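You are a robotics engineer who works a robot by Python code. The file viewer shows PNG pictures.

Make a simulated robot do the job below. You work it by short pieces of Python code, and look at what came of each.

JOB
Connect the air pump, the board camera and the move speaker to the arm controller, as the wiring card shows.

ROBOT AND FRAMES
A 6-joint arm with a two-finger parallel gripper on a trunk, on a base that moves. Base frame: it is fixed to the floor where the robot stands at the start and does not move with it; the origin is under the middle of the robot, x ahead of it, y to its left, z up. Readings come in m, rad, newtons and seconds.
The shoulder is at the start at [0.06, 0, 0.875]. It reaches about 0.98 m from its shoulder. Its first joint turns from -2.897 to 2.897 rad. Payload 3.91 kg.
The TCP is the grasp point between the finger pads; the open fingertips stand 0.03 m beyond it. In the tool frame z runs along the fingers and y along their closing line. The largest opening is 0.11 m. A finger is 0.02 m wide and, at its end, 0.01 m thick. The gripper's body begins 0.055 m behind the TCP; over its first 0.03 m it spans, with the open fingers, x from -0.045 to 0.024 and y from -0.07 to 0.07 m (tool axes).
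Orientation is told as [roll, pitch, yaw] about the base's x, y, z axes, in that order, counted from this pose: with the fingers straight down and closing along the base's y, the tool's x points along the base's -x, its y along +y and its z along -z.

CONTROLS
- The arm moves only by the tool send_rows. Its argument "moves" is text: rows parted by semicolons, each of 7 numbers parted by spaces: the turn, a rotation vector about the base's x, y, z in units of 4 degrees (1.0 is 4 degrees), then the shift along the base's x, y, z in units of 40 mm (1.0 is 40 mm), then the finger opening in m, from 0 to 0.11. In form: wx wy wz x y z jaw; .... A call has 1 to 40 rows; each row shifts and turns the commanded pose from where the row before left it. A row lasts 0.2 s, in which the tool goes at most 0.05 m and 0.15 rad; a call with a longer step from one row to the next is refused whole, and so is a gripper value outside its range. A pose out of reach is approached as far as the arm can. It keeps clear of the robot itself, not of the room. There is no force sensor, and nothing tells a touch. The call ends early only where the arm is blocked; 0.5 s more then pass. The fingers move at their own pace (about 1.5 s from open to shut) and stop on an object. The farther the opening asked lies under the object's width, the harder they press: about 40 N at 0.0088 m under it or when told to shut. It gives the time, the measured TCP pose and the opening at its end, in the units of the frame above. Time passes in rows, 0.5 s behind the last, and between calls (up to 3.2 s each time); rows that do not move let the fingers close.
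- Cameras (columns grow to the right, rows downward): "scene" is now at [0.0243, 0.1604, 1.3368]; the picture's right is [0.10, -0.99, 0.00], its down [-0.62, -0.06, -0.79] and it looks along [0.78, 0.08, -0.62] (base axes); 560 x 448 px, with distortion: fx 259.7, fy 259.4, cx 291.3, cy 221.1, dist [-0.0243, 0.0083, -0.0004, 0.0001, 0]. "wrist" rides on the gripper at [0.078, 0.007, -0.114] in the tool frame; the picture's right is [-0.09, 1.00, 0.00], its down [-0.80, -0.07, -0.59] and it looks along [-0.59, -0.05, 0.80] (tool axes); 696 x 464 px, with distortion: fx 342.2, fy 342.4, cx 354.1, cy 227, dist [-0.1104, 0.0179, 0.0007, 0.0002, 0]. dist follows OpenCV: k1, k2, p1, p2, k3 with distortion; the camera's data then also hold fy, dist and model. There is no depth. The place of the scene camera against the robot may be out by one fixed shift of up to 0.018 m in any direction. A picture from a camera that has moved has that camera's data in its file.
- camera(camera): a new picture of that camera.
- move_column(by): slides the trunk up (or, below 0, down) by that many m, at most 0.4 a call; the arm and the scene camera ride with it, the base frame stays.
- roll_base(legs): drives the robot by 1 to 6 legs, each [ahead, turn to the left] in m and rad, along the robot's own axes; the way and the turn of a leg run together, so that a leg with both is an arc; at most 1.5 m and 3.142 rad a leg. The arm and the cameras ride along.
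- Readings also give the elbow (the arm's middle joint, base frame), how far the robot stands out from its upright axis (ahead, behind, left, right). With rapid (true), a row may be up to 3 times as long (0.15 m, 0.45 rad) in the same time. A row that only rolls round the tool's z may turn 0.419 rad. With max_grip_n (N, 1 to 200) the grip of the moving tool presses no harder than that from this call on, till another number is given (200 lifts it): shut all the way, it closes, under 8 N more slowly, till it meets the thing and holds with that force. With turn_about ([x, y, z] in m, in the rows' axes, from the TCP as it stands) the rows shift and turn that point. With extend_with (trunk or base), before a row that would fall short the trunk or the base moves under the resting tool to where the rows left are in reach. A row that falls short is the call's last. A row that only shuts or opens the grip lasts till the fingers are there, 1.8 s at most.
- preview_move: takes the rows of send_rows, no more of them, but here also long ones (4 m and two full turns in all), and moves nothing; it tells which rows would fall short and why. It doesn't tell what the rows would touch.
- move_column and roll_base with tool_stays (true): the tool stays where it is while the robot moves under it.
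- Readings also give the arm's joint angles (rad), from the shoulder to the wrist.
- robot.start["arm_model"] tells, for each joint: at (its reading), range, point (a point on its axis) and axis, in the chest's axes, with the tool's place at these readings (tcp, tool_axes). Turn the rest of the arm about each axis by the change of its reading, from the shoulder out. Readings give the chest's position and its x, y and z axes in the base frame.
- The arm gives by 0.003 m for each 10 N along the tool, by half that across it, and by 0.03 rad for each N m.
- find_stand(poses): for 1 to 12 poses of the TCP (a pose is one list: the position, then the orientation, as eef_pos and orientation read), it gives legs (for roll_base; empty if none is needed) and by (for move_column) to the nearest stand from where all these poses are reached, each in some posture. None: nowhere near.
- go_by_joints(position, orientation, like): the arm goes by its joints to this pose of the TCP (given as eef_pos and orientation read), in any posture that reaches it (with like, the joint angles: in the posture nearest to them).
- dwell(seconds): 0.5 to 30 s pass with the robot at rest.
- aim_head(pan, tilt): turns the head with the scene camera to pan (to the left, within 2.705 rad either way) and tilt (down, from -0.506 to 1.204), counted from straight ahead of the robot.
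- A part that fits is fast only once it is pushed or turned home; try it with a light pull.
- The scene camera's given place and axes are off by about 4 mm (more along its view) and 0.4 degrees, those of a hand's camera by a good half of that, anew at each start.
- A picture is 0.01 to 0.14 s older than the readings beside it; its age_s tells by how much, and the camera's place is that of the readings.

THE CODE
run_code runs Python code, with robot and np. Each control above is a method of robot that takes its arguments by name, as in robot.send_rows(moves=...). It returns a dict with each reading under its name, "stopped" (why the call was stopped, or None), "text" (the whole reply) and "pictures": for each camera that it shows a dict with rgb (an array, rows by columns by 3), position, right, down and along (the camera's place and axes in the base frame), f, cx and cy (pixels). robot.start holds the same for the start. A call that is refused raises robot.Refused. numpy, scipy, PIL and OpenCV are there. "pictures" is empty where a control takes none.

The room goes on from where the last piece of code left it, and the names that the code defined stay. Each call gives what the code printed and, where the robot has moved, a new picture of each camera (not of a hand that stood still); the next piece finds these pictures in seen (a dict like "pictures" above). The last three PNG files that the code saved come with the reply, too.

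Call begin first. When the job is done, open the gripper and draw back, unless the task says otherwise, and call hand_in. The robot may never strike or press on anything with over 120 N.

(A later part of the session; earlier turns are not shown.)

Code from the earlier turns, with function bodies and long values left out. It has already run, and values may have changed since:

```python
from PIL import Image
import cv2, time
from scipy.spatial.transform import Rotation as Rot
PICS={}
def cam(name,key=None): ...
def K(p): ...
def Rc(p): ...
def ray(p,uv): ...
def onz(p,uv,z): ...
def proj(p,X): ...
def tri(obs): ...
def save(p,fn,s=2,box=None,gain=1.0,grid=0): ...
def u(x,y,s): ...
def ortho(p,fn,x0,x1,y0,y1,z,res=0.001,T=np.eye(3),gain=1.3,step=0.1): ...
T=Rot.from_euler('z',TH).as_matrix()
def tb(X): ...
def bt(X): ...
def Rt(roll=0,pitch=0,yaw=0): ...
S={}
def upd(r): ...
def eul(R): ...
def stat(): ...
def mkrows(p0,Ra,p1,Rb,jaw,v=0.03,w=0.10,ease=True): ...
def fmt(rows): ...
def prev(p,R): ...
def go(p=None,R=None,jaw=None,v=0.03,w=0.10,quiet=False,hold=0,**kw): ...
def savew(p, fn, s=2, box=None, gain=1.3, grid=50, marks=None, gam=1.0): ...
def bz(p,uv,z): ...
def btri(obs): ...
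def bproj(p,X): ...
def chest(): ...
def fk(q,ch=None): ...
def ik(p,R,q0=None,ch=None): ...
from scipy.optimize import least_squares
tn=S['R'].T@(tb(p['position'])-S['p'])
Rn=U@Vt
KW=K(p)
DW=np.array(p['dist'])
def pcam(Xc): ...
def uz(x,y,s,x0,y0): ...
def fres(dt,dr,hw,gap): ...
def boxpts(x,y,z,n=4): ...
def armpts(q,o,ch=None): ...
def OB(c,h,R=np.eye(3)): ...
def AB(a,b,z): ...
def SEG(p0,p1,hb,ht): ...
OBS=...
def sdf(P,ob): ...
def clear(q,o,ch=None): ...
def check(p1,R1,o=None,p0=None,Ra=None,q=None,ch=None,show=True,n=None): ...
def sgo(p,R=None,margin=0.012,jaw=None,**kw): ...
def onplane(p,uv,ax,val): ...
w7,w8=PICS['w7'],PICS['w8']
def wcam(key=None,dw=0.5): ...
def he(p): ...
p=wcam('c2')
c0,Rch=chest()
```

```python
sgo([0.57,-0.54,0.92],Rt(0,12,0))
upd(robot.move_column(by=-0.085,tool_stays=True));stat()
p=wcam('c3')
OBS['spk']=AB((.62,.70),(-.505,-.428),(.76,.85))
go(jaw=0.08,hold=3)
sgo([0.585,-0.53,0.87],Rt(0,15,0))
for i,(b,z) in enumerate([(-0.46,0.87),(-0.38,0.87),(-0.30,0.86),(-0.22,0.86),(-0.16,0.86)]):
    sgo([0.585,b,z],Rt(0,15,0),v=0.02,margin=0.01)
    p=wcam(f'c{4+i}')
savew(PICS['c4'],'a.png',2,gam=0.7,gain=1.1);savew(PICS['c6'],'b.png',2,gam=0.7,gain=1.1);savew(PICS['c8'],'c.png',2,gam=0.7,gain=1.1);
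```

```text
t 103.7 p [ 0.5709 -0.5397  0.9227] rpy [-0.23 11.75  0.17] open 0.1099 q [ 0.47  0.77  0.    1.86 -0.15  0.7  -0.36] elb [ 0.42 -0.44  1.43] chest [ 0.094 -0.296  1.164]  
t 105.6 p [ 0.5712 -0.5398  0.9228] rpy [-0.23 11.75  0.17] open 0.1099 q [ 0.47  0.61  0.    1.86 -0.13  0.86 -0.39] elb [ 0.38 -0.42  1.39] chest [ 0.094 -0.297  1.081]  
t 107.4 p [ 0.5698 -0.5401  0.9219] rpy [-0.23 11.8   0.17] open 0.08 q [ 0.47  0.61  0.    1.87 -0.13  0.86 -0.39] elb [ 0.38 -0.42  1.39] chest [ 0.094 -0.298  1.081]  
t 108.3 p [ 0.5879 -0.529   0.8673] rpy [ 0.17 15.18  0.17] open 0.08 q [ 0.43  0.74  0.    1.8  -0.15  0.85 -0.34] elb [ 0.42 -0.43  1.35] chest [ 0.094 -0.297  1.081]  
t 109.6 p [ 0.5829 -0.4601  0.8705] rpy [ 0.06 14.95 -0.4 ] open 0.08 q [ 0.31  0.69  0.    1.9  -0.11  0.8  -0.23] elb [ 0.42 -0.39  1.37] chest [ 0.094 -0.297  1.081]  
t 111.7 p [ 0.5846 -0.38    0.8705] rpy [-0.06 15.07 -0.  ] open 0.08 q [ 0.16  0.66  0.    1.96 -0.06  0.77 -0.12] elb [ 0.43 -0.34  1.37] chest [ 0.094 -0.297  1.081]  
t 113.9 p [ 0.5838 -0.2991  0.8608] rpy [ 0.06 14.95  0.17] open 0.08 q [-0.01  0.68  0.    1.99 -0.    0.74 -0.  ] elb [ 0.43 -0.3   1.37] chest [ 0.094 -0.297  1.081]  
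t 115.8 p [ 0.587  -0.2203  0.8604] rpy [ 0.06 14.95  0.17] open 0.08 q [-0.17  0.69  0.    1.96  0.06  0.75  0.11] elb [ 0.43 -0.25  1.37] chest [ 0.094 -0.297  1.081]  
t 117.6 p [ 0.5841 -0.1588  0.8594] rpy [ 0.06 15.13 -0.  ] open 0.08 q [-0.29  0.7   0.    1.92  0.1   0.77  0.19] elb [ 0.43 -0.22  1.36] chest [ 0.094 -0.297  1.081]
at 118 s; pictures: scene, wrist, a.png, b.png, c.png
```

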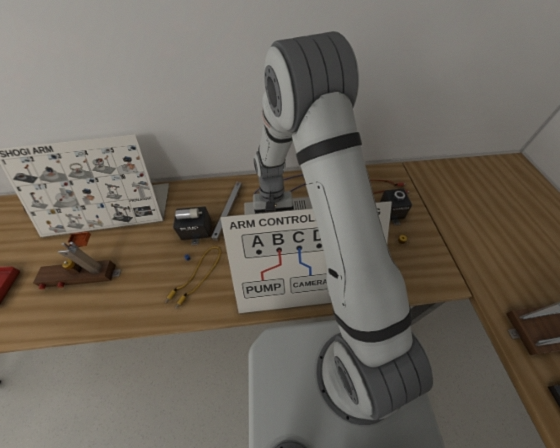

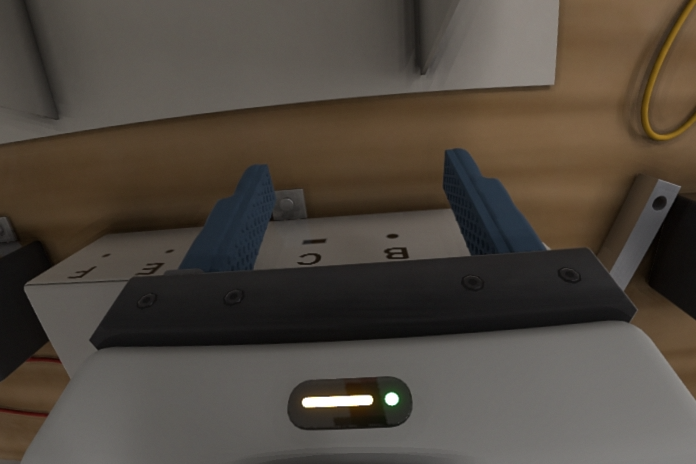

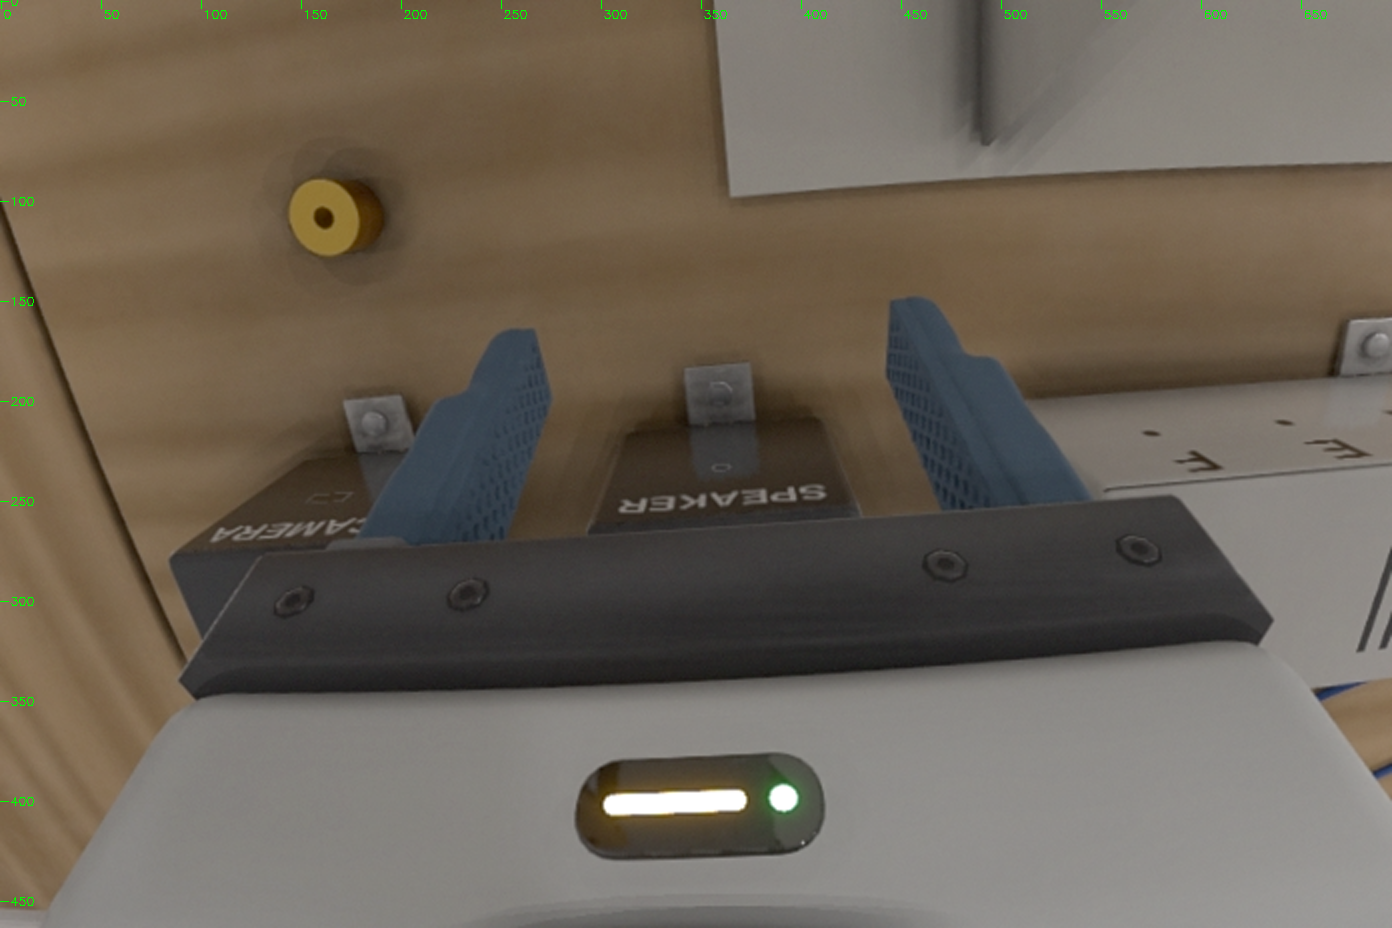

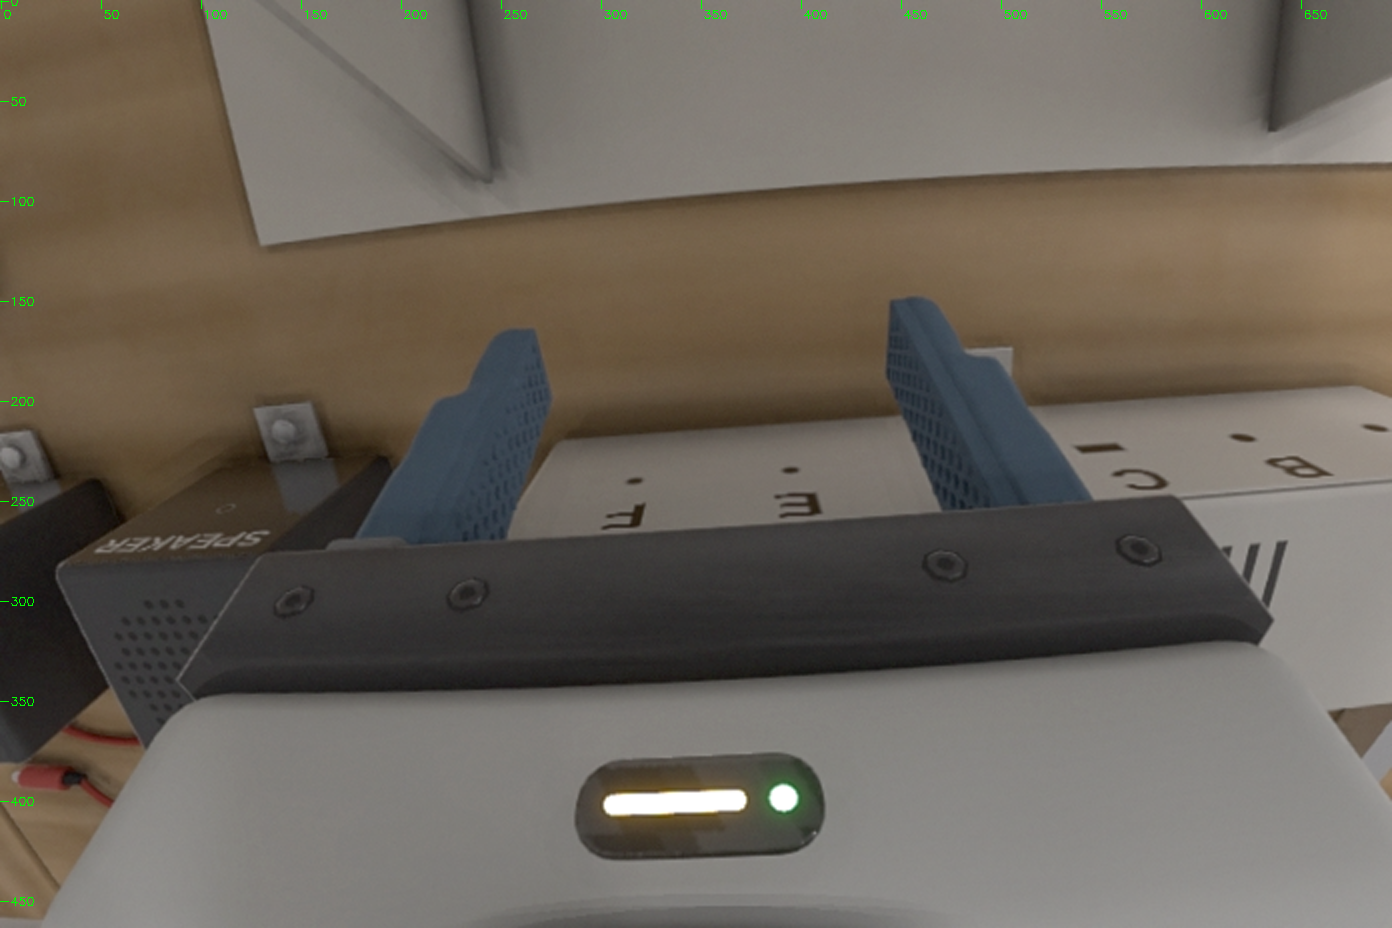

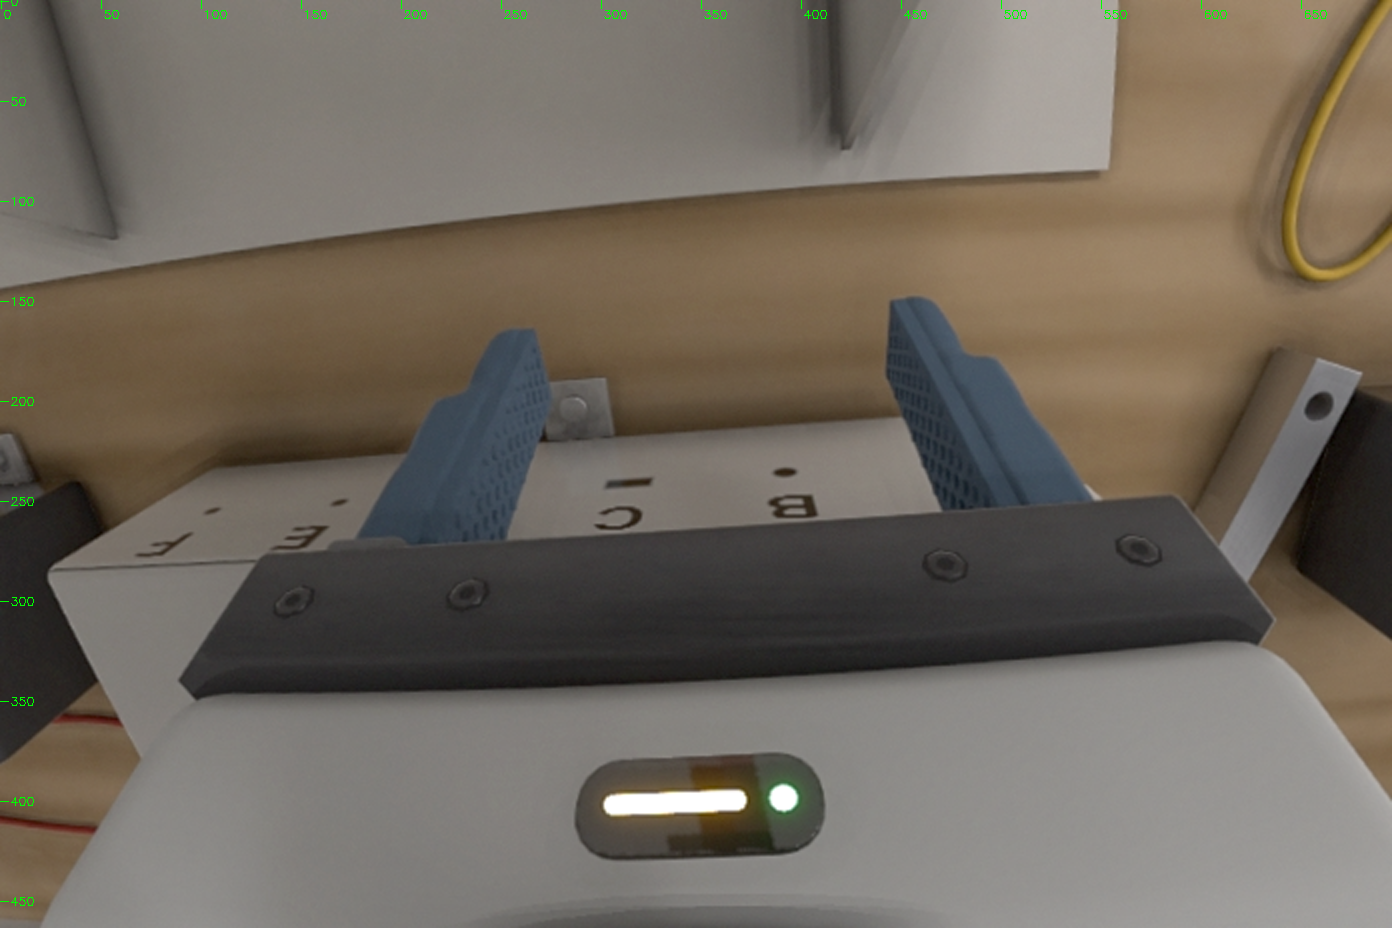

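```python
sgo([0.60,-0.16,0.92],Rt(0,20,0),margin=0.008)
p=wcam('c9')
sgo([0.61,-0.07,0.95],Rt(0,15,0),margin=0.008)
p=wcam('c10')
sgo([0.57,0.03,0.93],Rt(0,5,0),margin=0.008)
go(jaw=0.11,hold=3,quiet=True)
p=wcam('c11')
sgo([0.55,0.07,0.88],Rt(0,0,0))
p=wcam('c12')
sgo([0.55,0.12,0.86],Rt(0,-10,0))
p=wcam('c13')
sgo([0.55,0.17,0.88],Rt(0,0,0))
p=wcam('c14')
sgo([0.55,0.10,0.92],Rt(0,-5,-60))
p=wcam('c15')
savew(PICS['c13'],'a.png',2,gam=0.7,gain=1.1);savew(PICS['c11'],'b.png',2,gam=0.7,gain=1.1);savew(PICS['c15'],'c.png',2,gam=0.7,gain=1.1);
```

```text
t 119.5 p [ 0.5993 -0.1622  0.9207] rpy [-0.23 19.88 -0.23] open 0.08 q [-0.27  0.65  0.    1.82  0.1   1.02  0.2 ] elb [ 0.41 -0.23  1.37] chest [ 0.094 -0.298  1.081]  
t 121.4 p [ 0.6094 -0.0673  0.95  ] rpy [-0.23 14.84  0.06] open 0.08 q [-0.44  0.64  0.    1.71  0.12  1.04  0.35] elb [ 0.4  -0.19  1.38] chest [ 0.094 -0.297  1.081]  
t 123.3 p [0.5725 0.0311 0.9289] rpy [0.17 5.27 0.06] open 0.08 q [-0.66  0.64  0.    1.76  0.08  0.82  0.59] elb [ 0.37 -0.14  1.38] chest [ 0.094 -0.297  1.081]  
t 126.3 p [0.5497 0.0699 0.8798] rpy [-0.06  0.11  0.11] open 0.11 q [-0.76  0.71  0.    1.79 -0.    0.64  0.75] elb [ 0.37 -0.1   1.36] chest [ 0.095 -0.297  1.081]  
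t 127.8 p [0.5474 0.1201 0.8604] rpy [ -0.23 -10.03  -0.  ] open 0.11 q [-0.88  0.77  0.    1.75 -0.28  0.52  1.1 ] elb [ 0.35 -0.07  1.34] chest [ 0.094 -0.297  1.081]  
t 129.2 p [0.5507 0.1694 0.8829] rpy [ 0.29 -0.06 -0.06] open 0.11 q [-0.88  0.84  0.    1.51  0.    0.79  0.87] elb [ 0.36 -0.05  1.32] chest [ 0.094 -0.297  1.081]  
t 132.5 p [0.5497 0.1014 0.9169] rpy [ -0.29  -5.16 -60.22] open 0.11 q [-0.83  0.7   0.    1.68 -0.12  0.8   1.96] elb [ 0.35 -0.09  1.37] chest [ 0.094 -0.297  1.081]
at 133 s; pictures: scene, wrist, a.png, b.png, c.png
```

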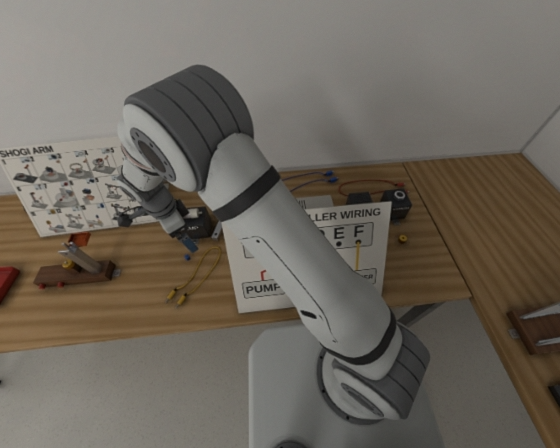

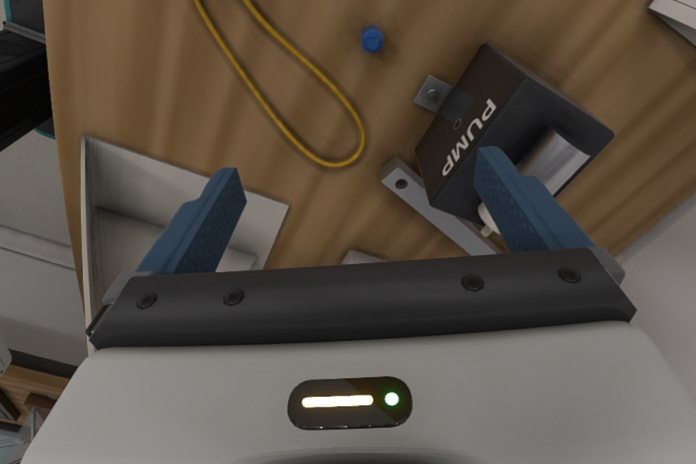

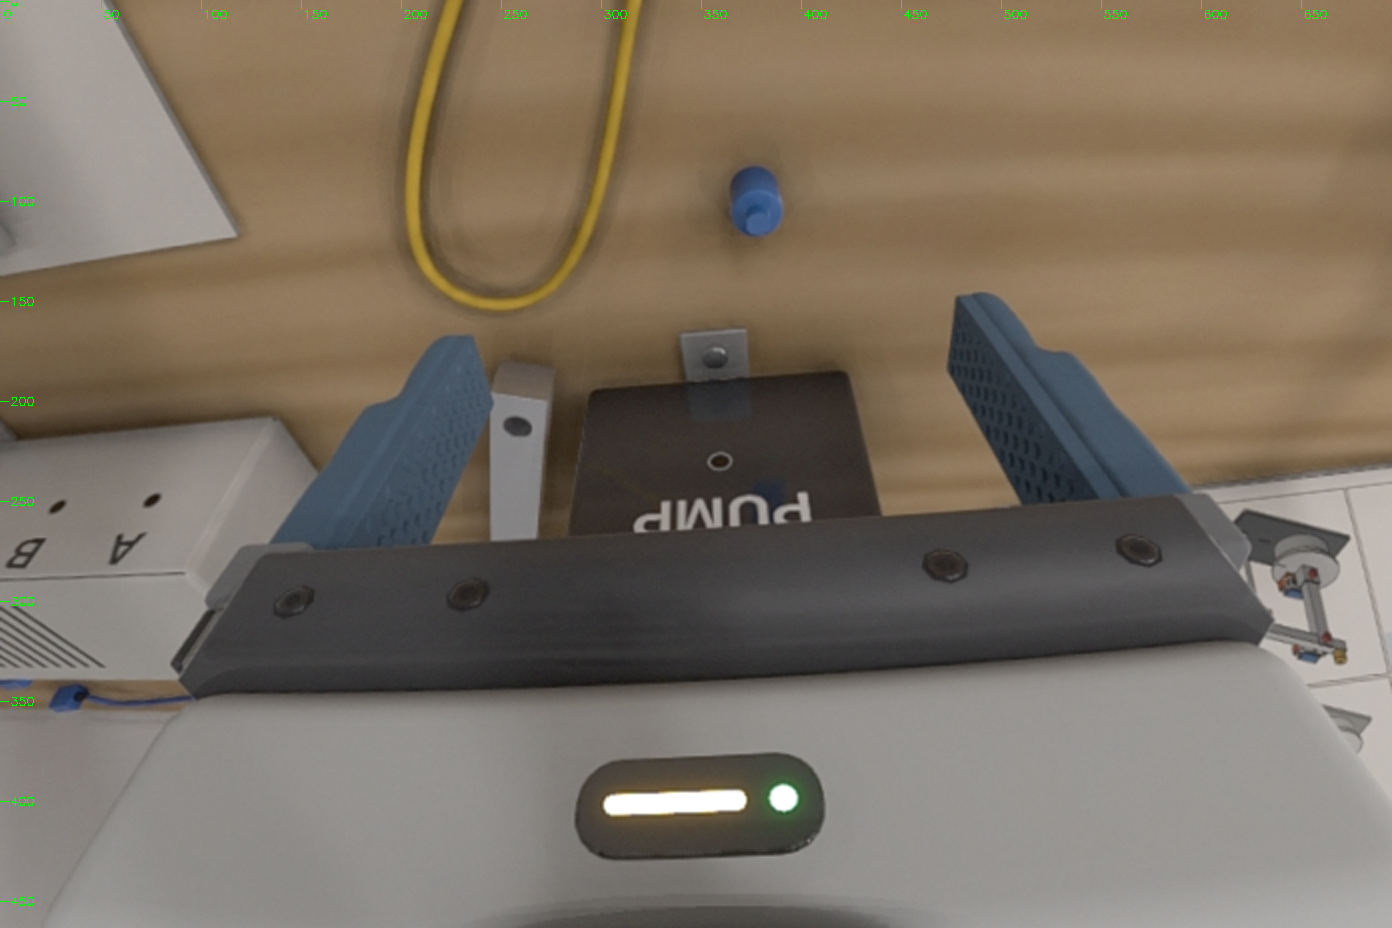

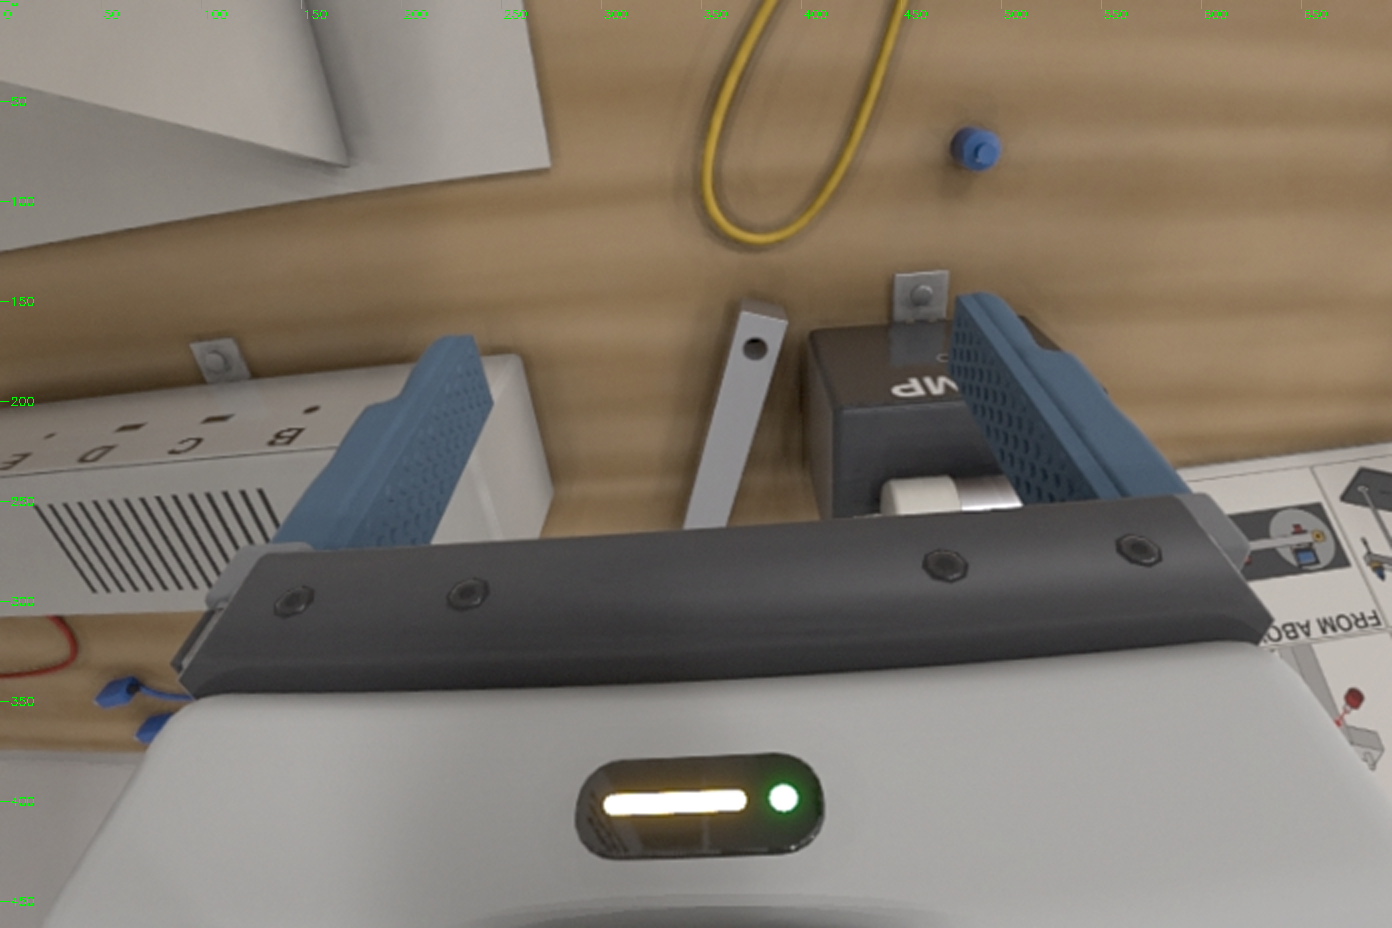

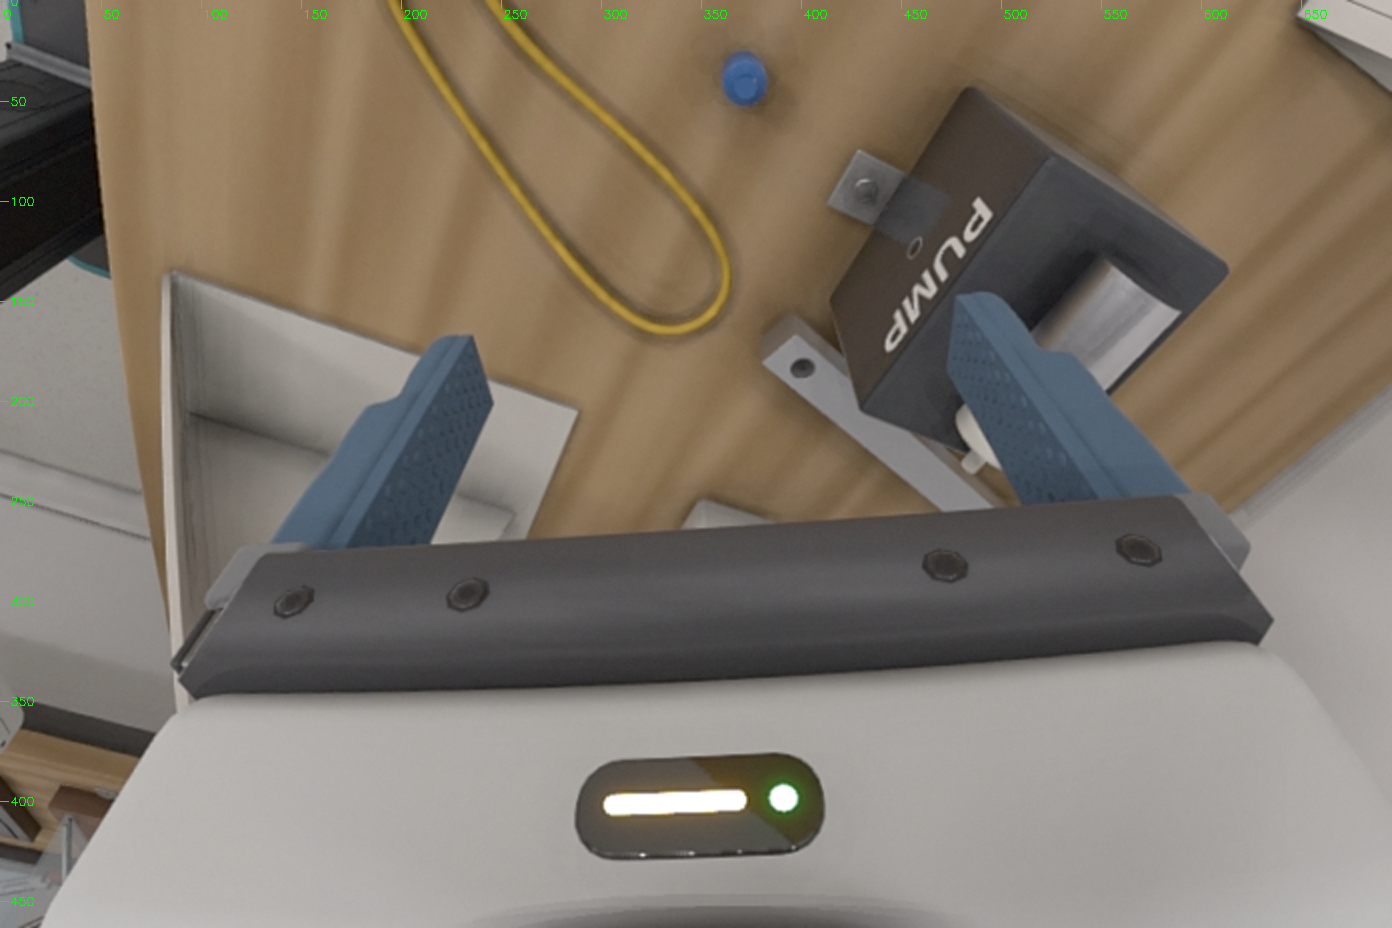

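```python
P=PICS
rough={'pump':[(P['c13'],u(720,461,2)),(P['c15'],u(914,247,2)),(P['w3'],u(699,406,2))],
'A':[(P['c13'],u(152,499,2)),(P['c6'],u(1376,428,2))],
'B':[(P['c13'],u(57,506,2)),(P['c8'],u(785,472,2)),(P['c6'],u(1243,437,2)),(P['c11'],u(311,409,2))],
'C':[(P['c8'],u(628,483,2)),(P['c6'],u(1100,448,2)),(P['c11'],u(218,419,2))],
'E':[(P['c8'],u(339,502,2)),(P['c6'],u(791,470,2)),(P['c4'],u(1285,422,2))],
'F':[(P['c8'],u(211,511,2)),(P['c6'],u(634,481,2)),(P['c4'],u(1152,433,2)),(P['c2'],u(1351,411,2))],
'spk':[(P['c6'],u(225,509,2)),(P['c4'],u(721,467,2)),(P['c2'],u(968,438,2))],
'cam':[(P['c4'],u(330,498,2)),(P['c2'],u(568,466,2)),(P['c1'],u(742,372,2))],
'wheel':[(P['c4'],u(323,217,2)),(P['c2'],u(551,169,2)),(P['c1'],u(747,125,2)),(P['w7'],u(673,125,2))],
'bar':[(P['c13'],u(517,426,2)),(P['c15'],u(803,368,2)),(P['c11'],u(755,348,2)),(P['c8'],u(1319,405,2))],
'footL':[(P['c13'],u(238,236,2)),(P['c15'],u(579,411,2)),(P['c11'],u(550,167,2)),(P['c8'],u(1108,169,2))],
'footR':[(P['c4'],u(731,197,2)),(P['c2'],u(987,152,2)),(P['c1'],u(1083,123,2)),(P['c6'],u(262,246,2))],
'captop':[(P['c13'],u(758,222,2)),(P['c15'],u(745,84,2)),(P['c11'],u(984,153,2))]}
LM={}
for k,v in rough.items():
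    X,e=btri(v);LM[k]=X;print(k,X,[tuple(x) for x in np.array(e).tolist()])
```

```text
pump [0.6213 0.1188 0.8015] [(0.3, -0.5), (-0.2, 1.2), (0.6, -0.2)]
A [ 0.6188 -0.0956  0.8056] [(0.9, 2.1), (-1.2, -2.4)]
B [ 0.619  -0.1425  0.8054] [(0.5, 1.7), (2.2, -0.9), (-2.5, -2.0), (-0.6, 0.6)]
C [ 0.6194 -0.1883  0.8061] [(2.7, 0.0), (-1.7, -1.3), (-1.2, 0.9)]
E [ 0.6191 -0.2801  0.8071] [(0.7, 0.4), (-1.2, -1.1), (0.8, 0.6)]
F [ 0.6195 -0.3265  0.8059] [(1.4, -0.1), (-1.3, -1.2), (-1.1, 0.5), (1.7, 0.8)]
spk [ 0.62   -0.4617  0.8053] [(0.1, -1.2), (-0.0, 0.6), (-0.0, 0.7)]
cam [ 0.6194 -0.5914  0.805 ] [(0.4, -0.9), (-0.7, -0.3), (0.3, 1.0)]
wheel [ 0.5328 -0.5846  0.775 ] [(2.4, 0.8), (-1.6, -1.2), (-1.8, 1.6), (1.3, 1.5)]
bar [0.6204 0.0452 0.778 ] [(1.9, -0.1), (-1.3, 0.3), (-0.7, 0.7), (0.1, -0.0)]
footL [ 0.5414 -0.032   0.7605] [(1.8, -0.0), (-1.1, 0.4), (-0.2, 0.6), (-0.0, -0.0)]
footR [ 0.5414 -0.4514  0.7633] [(0.4, 0.3), (0.7, -0.3), (-1.0, 1.0), (-0.4, -1.2)]
captop [0.5471 0.1368 0.7782] [(1.8, -0.8), (-0.9, 1.1), (-0.3, 0.8)]
at 133 s; pictures: none, as the robot has not moved
```

```python
HE={'R':Rn@Rot.from_rotvec([-0.0007,-0.0004,-0.002]).as_matrix(),'t':tn+np.array([-0.0018,-0.0016,0.0015])}
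tN=np.array([0.0772,0.0066,-0.1137]);RN=Rn.copy()   # nominal mount, refined below
hs=[he(p) for k,p in PICS.items() if 'tp' in p];tN=np.mean([h[0] for h in hs],0);RN=Rn@Rot.from_rotvec(np.mean([h[1] for h in hs],0)).as_matrix()
print(tN,np.std([h[0] for h in hs],0),np.std([h[1] for h in hs],0))
d=[(fk(p['q'],p['ch'])[0]-p['tp']) for k,p in PICS.items() if 'ch' in p];print('fk-read',np.mean(d,0),np.std(d,0))
def cpose(p):
    if 'cR' in p: return p['cR'],p['ct']
    U,_,Vt=np.linalg.svd(T.T@Rc(p));return U@Vt,tb(p['position'])
def wproj(p,X):
    R,t=cpose(p);return pcam((np.atleast_2d(X)-t)@R)
def undist(uv):
    n=cv2.undistortPointsIter(np.array(uv,float).reshape(-1,1,2),KW,DW,None,None,(3,100,1e-10))[:,0];return np.c_[n,np.ones(len(n))]
def wplane(p,uv,ax,val):
    R,t=cpose(p);d=undist(uv)@R.T;return (t+d*((val-t[ax])/d[:,ax])[:,None]).squeeze()
def tproj(X): return pcam((np.atleast_2d(X)-HE['t'])@HE['R'])
def gmask(o):
    m=np.ones((464,696),np.uint8)
    cv2.fillPoly(m,[np.array([(128,273),(590,243),(640,312),(696,430),(696,464),(15,464),(85,340)])],0)
    for s in(1,-1):
        for B in(boxpts((-.011,.011),(s*(o/2-.0005),s*(o/2+.0125)),(0.0,.031),2),boxpts((-.012,.012),(s*(o/2-.0005),s*(o/2+.018)),(-.06,.014),2)):
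            cv2.fillConvexPoly(m,cv2.convexHull(tproj(B).round().astype(np.int32)),0)
    return m
def gray(p):
    if 'g' not in p: p['g']=p['rgb'].astype('f').mean(2)
    return p['g']
EF=(np.array([0,-1.,0]),np.array([0,0,-1.]));ET=(np.array([0,-1.,0]),np.array([-1.,0,0]))
def rect(p,X,E,h,res=0.0002,img=None):
    n1,n2=int(round(h[0]/res)),int(round(h[1]/res));i,j=np.meshgrid(np.arange(-n1,n1+1),np.arange(-n2,n2+1))
    Pw=X+res*(i.reshape(-1,1)*E[0]+j.reshape(-1,1)*E[1]);R,t=cpose(p);Xc=(Pw-t)@R;uv=pcam(Xc);uv[(Xc[:,2]<0.02)|(np.hypot(Xc[:,0],Xc[:,1])>1.6*Xc[:,2])]=-9
    mx,my=uv[:,0].reshape(i.shape).astype('f'),uv[:,1].reshape(i.shape).astype('f')
    if 'm' not in p: p['m']=gmask(p.get('o',0.11))
    return cv2.remap(gray(p) if img is None else img,mx,my,cv2.INTER_CUBIC),cv2.remap(p['m'],mx,my,cv2.INTER_NEAREST)
LM['D']=(LM['C']+LM['E'])/2
rows=[]
for k,vs in [('pump',['c13','c12','c14']),('B',['c8','c7','c13']),('C',['c8','c7','c9']),('F',['c6','c5','c4']),('spk',['c4','c2','c5']),('cam',['c2','c3','c1'])]:
    r=[]
    for v in vs:
        a,m=rect(P[v],LM[k],EF,(0.012,0.008),0.0001);a=(a-a.min())/(a.max()-a.min())*255;r.append(a)
    rows.append(np.hstack(r))
Image.fromarray(np.vstack(rows).astype(np.uint8)).save('a.png')
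```

```text
[ 0.0766  0.0067 -0.1139] [0.0008 0.0011 0.0008] [0.0016 0.0015 0.0014]
fk-read [ 0.0005 -0.0003 -0.    ] [0.0006 0.0008 0.0008]
at 133 s; pictures: a.png
```

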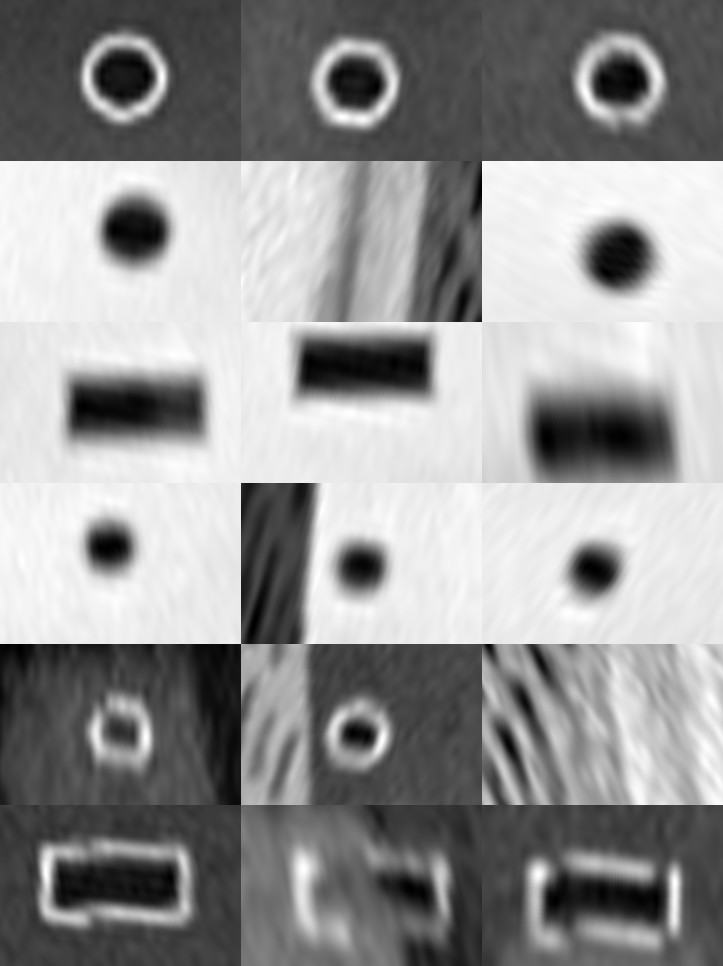

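```python
RES=0.0002
def synth(kind):
    h={'big':(.0062,.0062),'small':(.0052,.0052),'flat':(.0095,.0056)}[kind[0]]
    n1,n2=int(round(h[0]/RES)),int(round(h[1]/RES));i,j=np.meshgrid(np.arange(-n1,n1+1)*RES,np.arange(-n2,n2+1)*RES)
    sd={'big':np.hypot(i,j)-.0034,'small':np.hypot(i,j)-.0024,'flat':np.maximum(abs(i)-.0067,abs(j)-.0029)}[kind[0]]
    if kind[1]=='dark': a=(sd>0)*1.
    else: a=np.where(sd<-0.0001,0,np.where(sd<.0008,1.,.15))
    return cv2.GaussianBlur(a.astype('f'),(0,0),sigmaX=1.8,sigmaY=3.0),h
TP={}
for k,kind in dict(pump=('big','ring'),A=('big','dark'),B=('big','dark'),C=('flat','dark'),D=('flat','dark'),E=('small','dark'),F=('small','dark'),spk=('small','ring'),cam=('flat','ring')).items():
    t,h=synth(kind);TP[k]=(t,h,EF)
def addlm(k,p,X,E,h):
    a,m=rect(p,X,E,h,RES)
    if m.min()==0: print('masked',k);return
    LM[k]=np.array(X,float);TP[k]=(a,h,E)
for k,v in dict(A='c13',B='c8',C='c8',D='c7',E='c6',F='c6').items():
    X=wplane(P[v],wproj(P[v],LM[k]+[0,0,0.0175]),0,0.6195);addlm('L'+k,P[v],X,EF,(.0085,.0085))
for k,v,uv in [('tP1','c12',None),('tS1','c4',(655,503)),('tS2','c4',(785,496)),('tC1','c2',(505,515)),('tC2','c2',(620,509))]:
    if uv: addlm(k,P[v],wplane(P[v],u(*uv,2),0,0.62),EF,(.011,.007))
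addlm('tP1',P['w3'],wplane(P['w3'],u(670,447,2),0,0.621),EF,(.014,.008));addlm('tP2',P['w3'],wplane(P['w3'],u(735,443,2),0,0.621),EF,(.014,.008))
addlm('wheel',P['c2'],wplane(P['c2'],u(551,169,2),2,0.775),ET,(.008,.008))
addlm('bar',P['c11'],wplane(P['c11'],u(755,348,2),2,0.778),ET,(.0065,.0065))
addlm('footL',P['c8'],wplane(P['c8'],u(1108,169,2),2,0.762),ET,(.008,.008))
addlm('footR',P['c4'],wplane(P['c4'],u(731,197,2),2,0.762),ET,(.008,.008))
for k,v,uv in [('pump','c13',(714,332)),('ctl','c8',(575,380)),('spk','c4',(718,366)),('cam','c2',(577,347))]:
    X=wplane(P[v],u(*uv,2),2,0.762)
    addlm('tab1'+k,P[v],X+[0,.012,0],ET,(.0055,.0055));addlm('tab2'+k,P[v],X+[0,-.012,0],ET,(.0055,.0055))
def match(p,k,sr=0.004,thr=0.75,X=None):
    t,h,E=TP[k];X=LM[k] if X is None else X
    if E is EF: sr2=sr*2
    else: sr2=sr
    a,m=rect(p,X,E,(h[0]+sr,h[1]+sr2),RES)
    if m.max()==0 or a.shape[0]<=t.shape[0]: return None
    c=cv2.matchTemplate(a,t.astype('f'),cv2.TM_CCOEFF_NORMED)
    ok=cv2.matchTemplate(m.astype('f'),np.ones_like(t,dtype='f'),cv2.TM_CCORR)>t.size-0.5
    j,i=np.unravel_index(np.argmax(np.where(ok,c,-1)),c.shape)
    if c[j,i]<thr or i in(0,c.shape[1]-1) or j in(0,c.shape[0]-1) or not ok[j-1:j+2,i-1:i+2].all(): return None
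    di=.5*(c[j,i-1]-c[j,i+1])/(c[j,i-1]-2*c[j,i]+c[j,i+1]);dj=.5*(c[j-1,i]-c[j+1,i])/(c[j-1,i]-2*c[j,i]+c[j+1,i])
    Y=X+RES*((i+di-(c.shape[1]-1)/2)*E[0]+(j+dj-(c.shape[0]-1)/2)*E[1])
    return wproj(p,Y)[0]
def priors(p):
    U,_,Vt=np.linalg.svd(T.T@Rc(p));Rp=U@Vt@RN.T
    out=[(Rp,tb(p['position'])-Rp@tN)]
    if 'tp' in p: out.append((p['tR'],p['tp']))
    if 'ch' in p:
        pp,RR,_,_=fk(p['q'],p['ch']);U,_,Vt=np.linalg.svd(RR);out.append((U@Vt,pp))
    return out
def meanprior(p):
    pr=priors(p);return Rot.from_matrix([a for a,b in pr]).mean().as_matrix(),np.mean([b for a,b in pr],0),len(pr)
def setpose(p,R,t): p['gR'],p['gt']=R,t;p['cR']=R@HE['R'];p['ct']=t+R@HE['t']
VS=[f'c{i}' for i in range(16)]
for v in VS: setpose(P[v],*meanprior(P[v])[:2])
def bundle(VS,sr):
    ob=[(v,k,uv) for v in VS for k in TP for uv in [match(P[v],k,sr)] if uv is not None]
    ks=[k for k in TP if sum(o[1]==k for o in ob)>=2];ob=[o for o in ob if o[1] in ks]
    pri={v:meanprior(P[v]) for v in VS};nv=len(VS)
    byv={v:(np.array([ks.index(o[1]) for o in ob if o[0]==v],int),np.array([o[2] for o in ob if o[0]==v]).reshape(-1,2)) for v in VS}
    L0=np.array([LM[k] for k in ks])
    def f(x,parts=False):
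        Rh=Rn@Rot.from_rotvec(x[3:6]).as_matrix();th=tn+x[:3];L=L0+x[8+6*nv:].reshape(-1,3);r=[];rp=[]
        for i,v in enumerate(VS):
            d=x[8+6*i:14+6*i];R=Rot.from_rotvec(d[3:]).as_matrix()@pri[v][0];t=pri[v][1]+d[:3];idx,uv=byv[v]
            if len(idx): r.append((pcam((L[idx]-t-R@th)@(R@Rh))-uv).ravel()/0.25)
            rp.append(np.r_[d[:3]/0.0005,d[3:]/0.0012])
        r=np.concatenate(r);rr=r/np.sqrt(np.sqrt(1+(r/2)**2))
        if parts: return r*0.25
        return np.r_[rr,np.concatenate(rp),fres(x[:3],x[3:6],0.01+x[6],x[7])/0.4,x[3:6]/0.005,x[8+6*nv:]/0.02]
    s=least_squares(f,np.zeros(8+6*nv+3*len(ks)),x_scale=1e-3);x=s.x
    HE['R']=Rn@Rot.from_rotvec(x[3:6]).as_matrix();HE['t']=tn+x[:3]
    for i,v in enumerate(VS):
        d=x[8+6*i:14+6*i];setpose(P[v],Rot.from_rotvec(d[3:]).as_matrix()@pri[v][0],pri[v][1]+d[:3])
    for k,l in zip(ks,L0+x[8+6*nv:].reshape(-1,3)): LM[k]=l
    print('n',len(ob),'rms',np.sqrt(np.mean(f(x,True)**2)),'med',np.median(abs(f(x,True))),'he',x[:8])
    return ob,ks
ob,ks=bundle(VS,0.004);ob,ks=bundle(VS,0.002)
for k in TP: print(k,LM[k],sum(o[1]==k for o in ob))
for j in range(3):
    d=np.array([np.r_[priors(P[v])[j][1]-P[v]['gt'],Rot.from_matrix(priors(P[v])[j][0]@P[v]['gR'].T).as_rotvec()] for v in VS]);print(j,d.mean(0),d.std(0))
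```

```text
masked LB
masked LC
masked tC1
masked tC2
masked tab2ctl
n 132 rms 0.10379633322433178 med 0.051568636133822565 he [-0.0012 -0.002   0.0022 -0.0059  0.002   0.0005 -0.0004  0.0007]
n 136 rms 0.10622515045612134 med 0.04985056612245842 he [-0.0012 -0.0021  0.0022 -0.0059  0.0021  0.0005 -0.0004  0.0007]
pump [0.6201 0.117  0.8043] 4
A [ 0.6203 -0.0979  0.8044] 4
B [ 0.6204 -0.1439  0.8044] 6
C [ 0.6205 -0.1899  0.8044] 7
D [ 0.6205 -0.2359  0.8045] 4
E [ 0.6205 -0.2818  0.8046] 4
F [ 0.6206 -0.3278  0.8045] 7
spk [ 0.6208 -0.4627  0.8046] 2
cam [ 0.6206 -0.5924  0.805 ] 2
LA [ 0.6206 -0.0963  0.8232] 4
LD [ 0.6208 -0.2365  0.8183] 4
LE [ 0.6207 -0.282   0.82  ] 2
LF [ 0.6208 -0.3289  0.8197] 5
tS1 [ 0.621  -0.4812  0.8264] 3
tS2 [ 0.621  -0.4449  0.8283] 2
tP1 [0.621  0.1055 0.8246] 0
tP2 [0.621  0.1335 0.8249] 0
wheel [ 0.5341 -0.5846  0.7776] 6
bar [0.6209 0.0432 0.7792] 6
footL [ 0.5425 -0.0333  0.7621] 9
footR [ 0.543  -0.4528  0.7627] 8
tab1pump [0.599  0.1297 0.7616] 6
tab2pump [0.599  0.1056 0.7617] 7
tab1ctl [ 0.5993 -0.1995  0.7616] 7
tab1spk [ 0.5998 -0.4501  0.7619] 7
tab2spk [ 0.5997 -0.4739  0.7626] 8
tab1cam [ 0.5996 -0.58    0.7619] 6
tab2cam [ 0.5995 -0.6039  0.7624] 6
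0 [-0.0001  0.0002 -0.0001 -0.0002  0.0001  0.    ] [0.0005 0.0008 0.0006 0.0008 0.0007 0.001 ]
1 [-0.0002  0.0001  0.      0.0001  0.0002  0.0001] [0.0005 0.0005 0.0006 0.0008 0.001  0.0011]
2 [ 0.0003 -0.0002  0.      0.0001 -0.0002  0.0002] [0.0004 0.0006 0.0004 0.0005 0.0007 0.0008]
at 133 s; pictures: none, as the robot has not moved
```

```python
import pickle
pickle.dump((LM,TP,HE,tN,RN),open('map.pkl','wb'))
ZT=0.7595
def shot(key=None,loc=True,dw=0.5):
    p=wcam(key,dw);R,t,n=meanprior(p);setpose(p,R,t);p['nl']=0
    if loc:
        for sr in(0.003,0.0015):
            ob=[(k,uv) for k in TP if k not in('tP1','tP2') and k not in SKIP for uv in[match(p,k,sr,0.8)] if uv is not None]
            if not ob: break
            L=np.array([LM[k] for k,_ in ob]);UV=np.array([uv for _,uv in ob])
            def f(d):
                Rr=Rot.from_rotvec(d[3:]).as_matrix()@R;tt=t+d[:3]
                r=(pcam((L-tt-Rr@HE['t'])@(Rr@HE['R']))-UV).ravel()/0.2
                return np.r_[r/np.sqrt(np.sqrt(1+(r/2)**2)),d[:3]/0.0004,d[3:]/0.0007]
            s=least_squares(f,np.zeros(6),x_scale=1e-3);d=s.x
            setpose(p,Rot.from_rotvec(d[3:]).as_matrix()@R,t+d[:3]);p['nl']=len(ob);p['ob']=[(k,np.round(wproj(p,LM[k])[0]-uv,1).tolist()) for k,uv in ob]
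    S['p'],S['R']=p['gt'].copy(),p['gR'].copy()
    return p
SKIP=set()
def pinfo(p): print('pose',p['gt'],eul(p['gR']).round(2),'nl',p['nl'],'open',p['o'])
for k in('w4','w5'):
    R,t,_=meanprior(P[k]);setpose(P[k],R,t)
for uv in[(644,231),(583,374),(756,289),(688,423)]: print(wplane(P['w5'],u(*uv,2),2,ZT+.006))
sgo([0.42,0.15,0.93],Rt(0,0,40))
sgo([0.40,0.15,0.93],Rt(0,0,145))
p=shot('y0');pinfo(p)
sgo([0.395,0.145,0.85],Rt(0,0,150))
p=shot('y1');pinfo(p);savew(p,'a.png',4,(220,60,500,270),grid=20);
```

```text
[0.3842 0.1502 0.7655]
[0.4274 0.1248 0.7655]
[0.4044 0.1824 0.7655]
[0.4475 0.1572 0.7655]
t 137.2 p [0.4214 0.1495 0.9299] rpy [ 0.17  0.17 39.94] open 0.11 q [-1.04  0.59  0.    1.85  0.01  0.7   0.33] elb [ 0.28 -0.08  1.39] chest [ 0.094 -0.297  1.081]  
t 141.4 p [0.4004 0.1504 0.9307] rpy [ -0.06  -0.11 145.02] open 0.11 q [-1.08  0.57  0.    1.88  0.    0.68 -1.46] elb [ 0.28 -0.08  1.4 ] chest [ 0.094 -0.297  1.081]  
pose [0.4016 0.1501 0.9308] [ -0.12  -0.09 144.88] nl 0 open 0.11
t 143.2 p [0.3919 0.1445 0.8469] rpy [  0.11  -0.06 150.07] open 0.11 q [-1.09  0.72  0.    1.92  0.    0.51 -1.54] elb [ 0.29 -0.04  1.36] chest [ 0.094 -0.298  1.081]  
pose [0.3939 0.145  0.8474] [  0.04  -0.06 150.  ] nl 0 open 0.11
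at 144 s; pictures: scene, wrist, a.png
```

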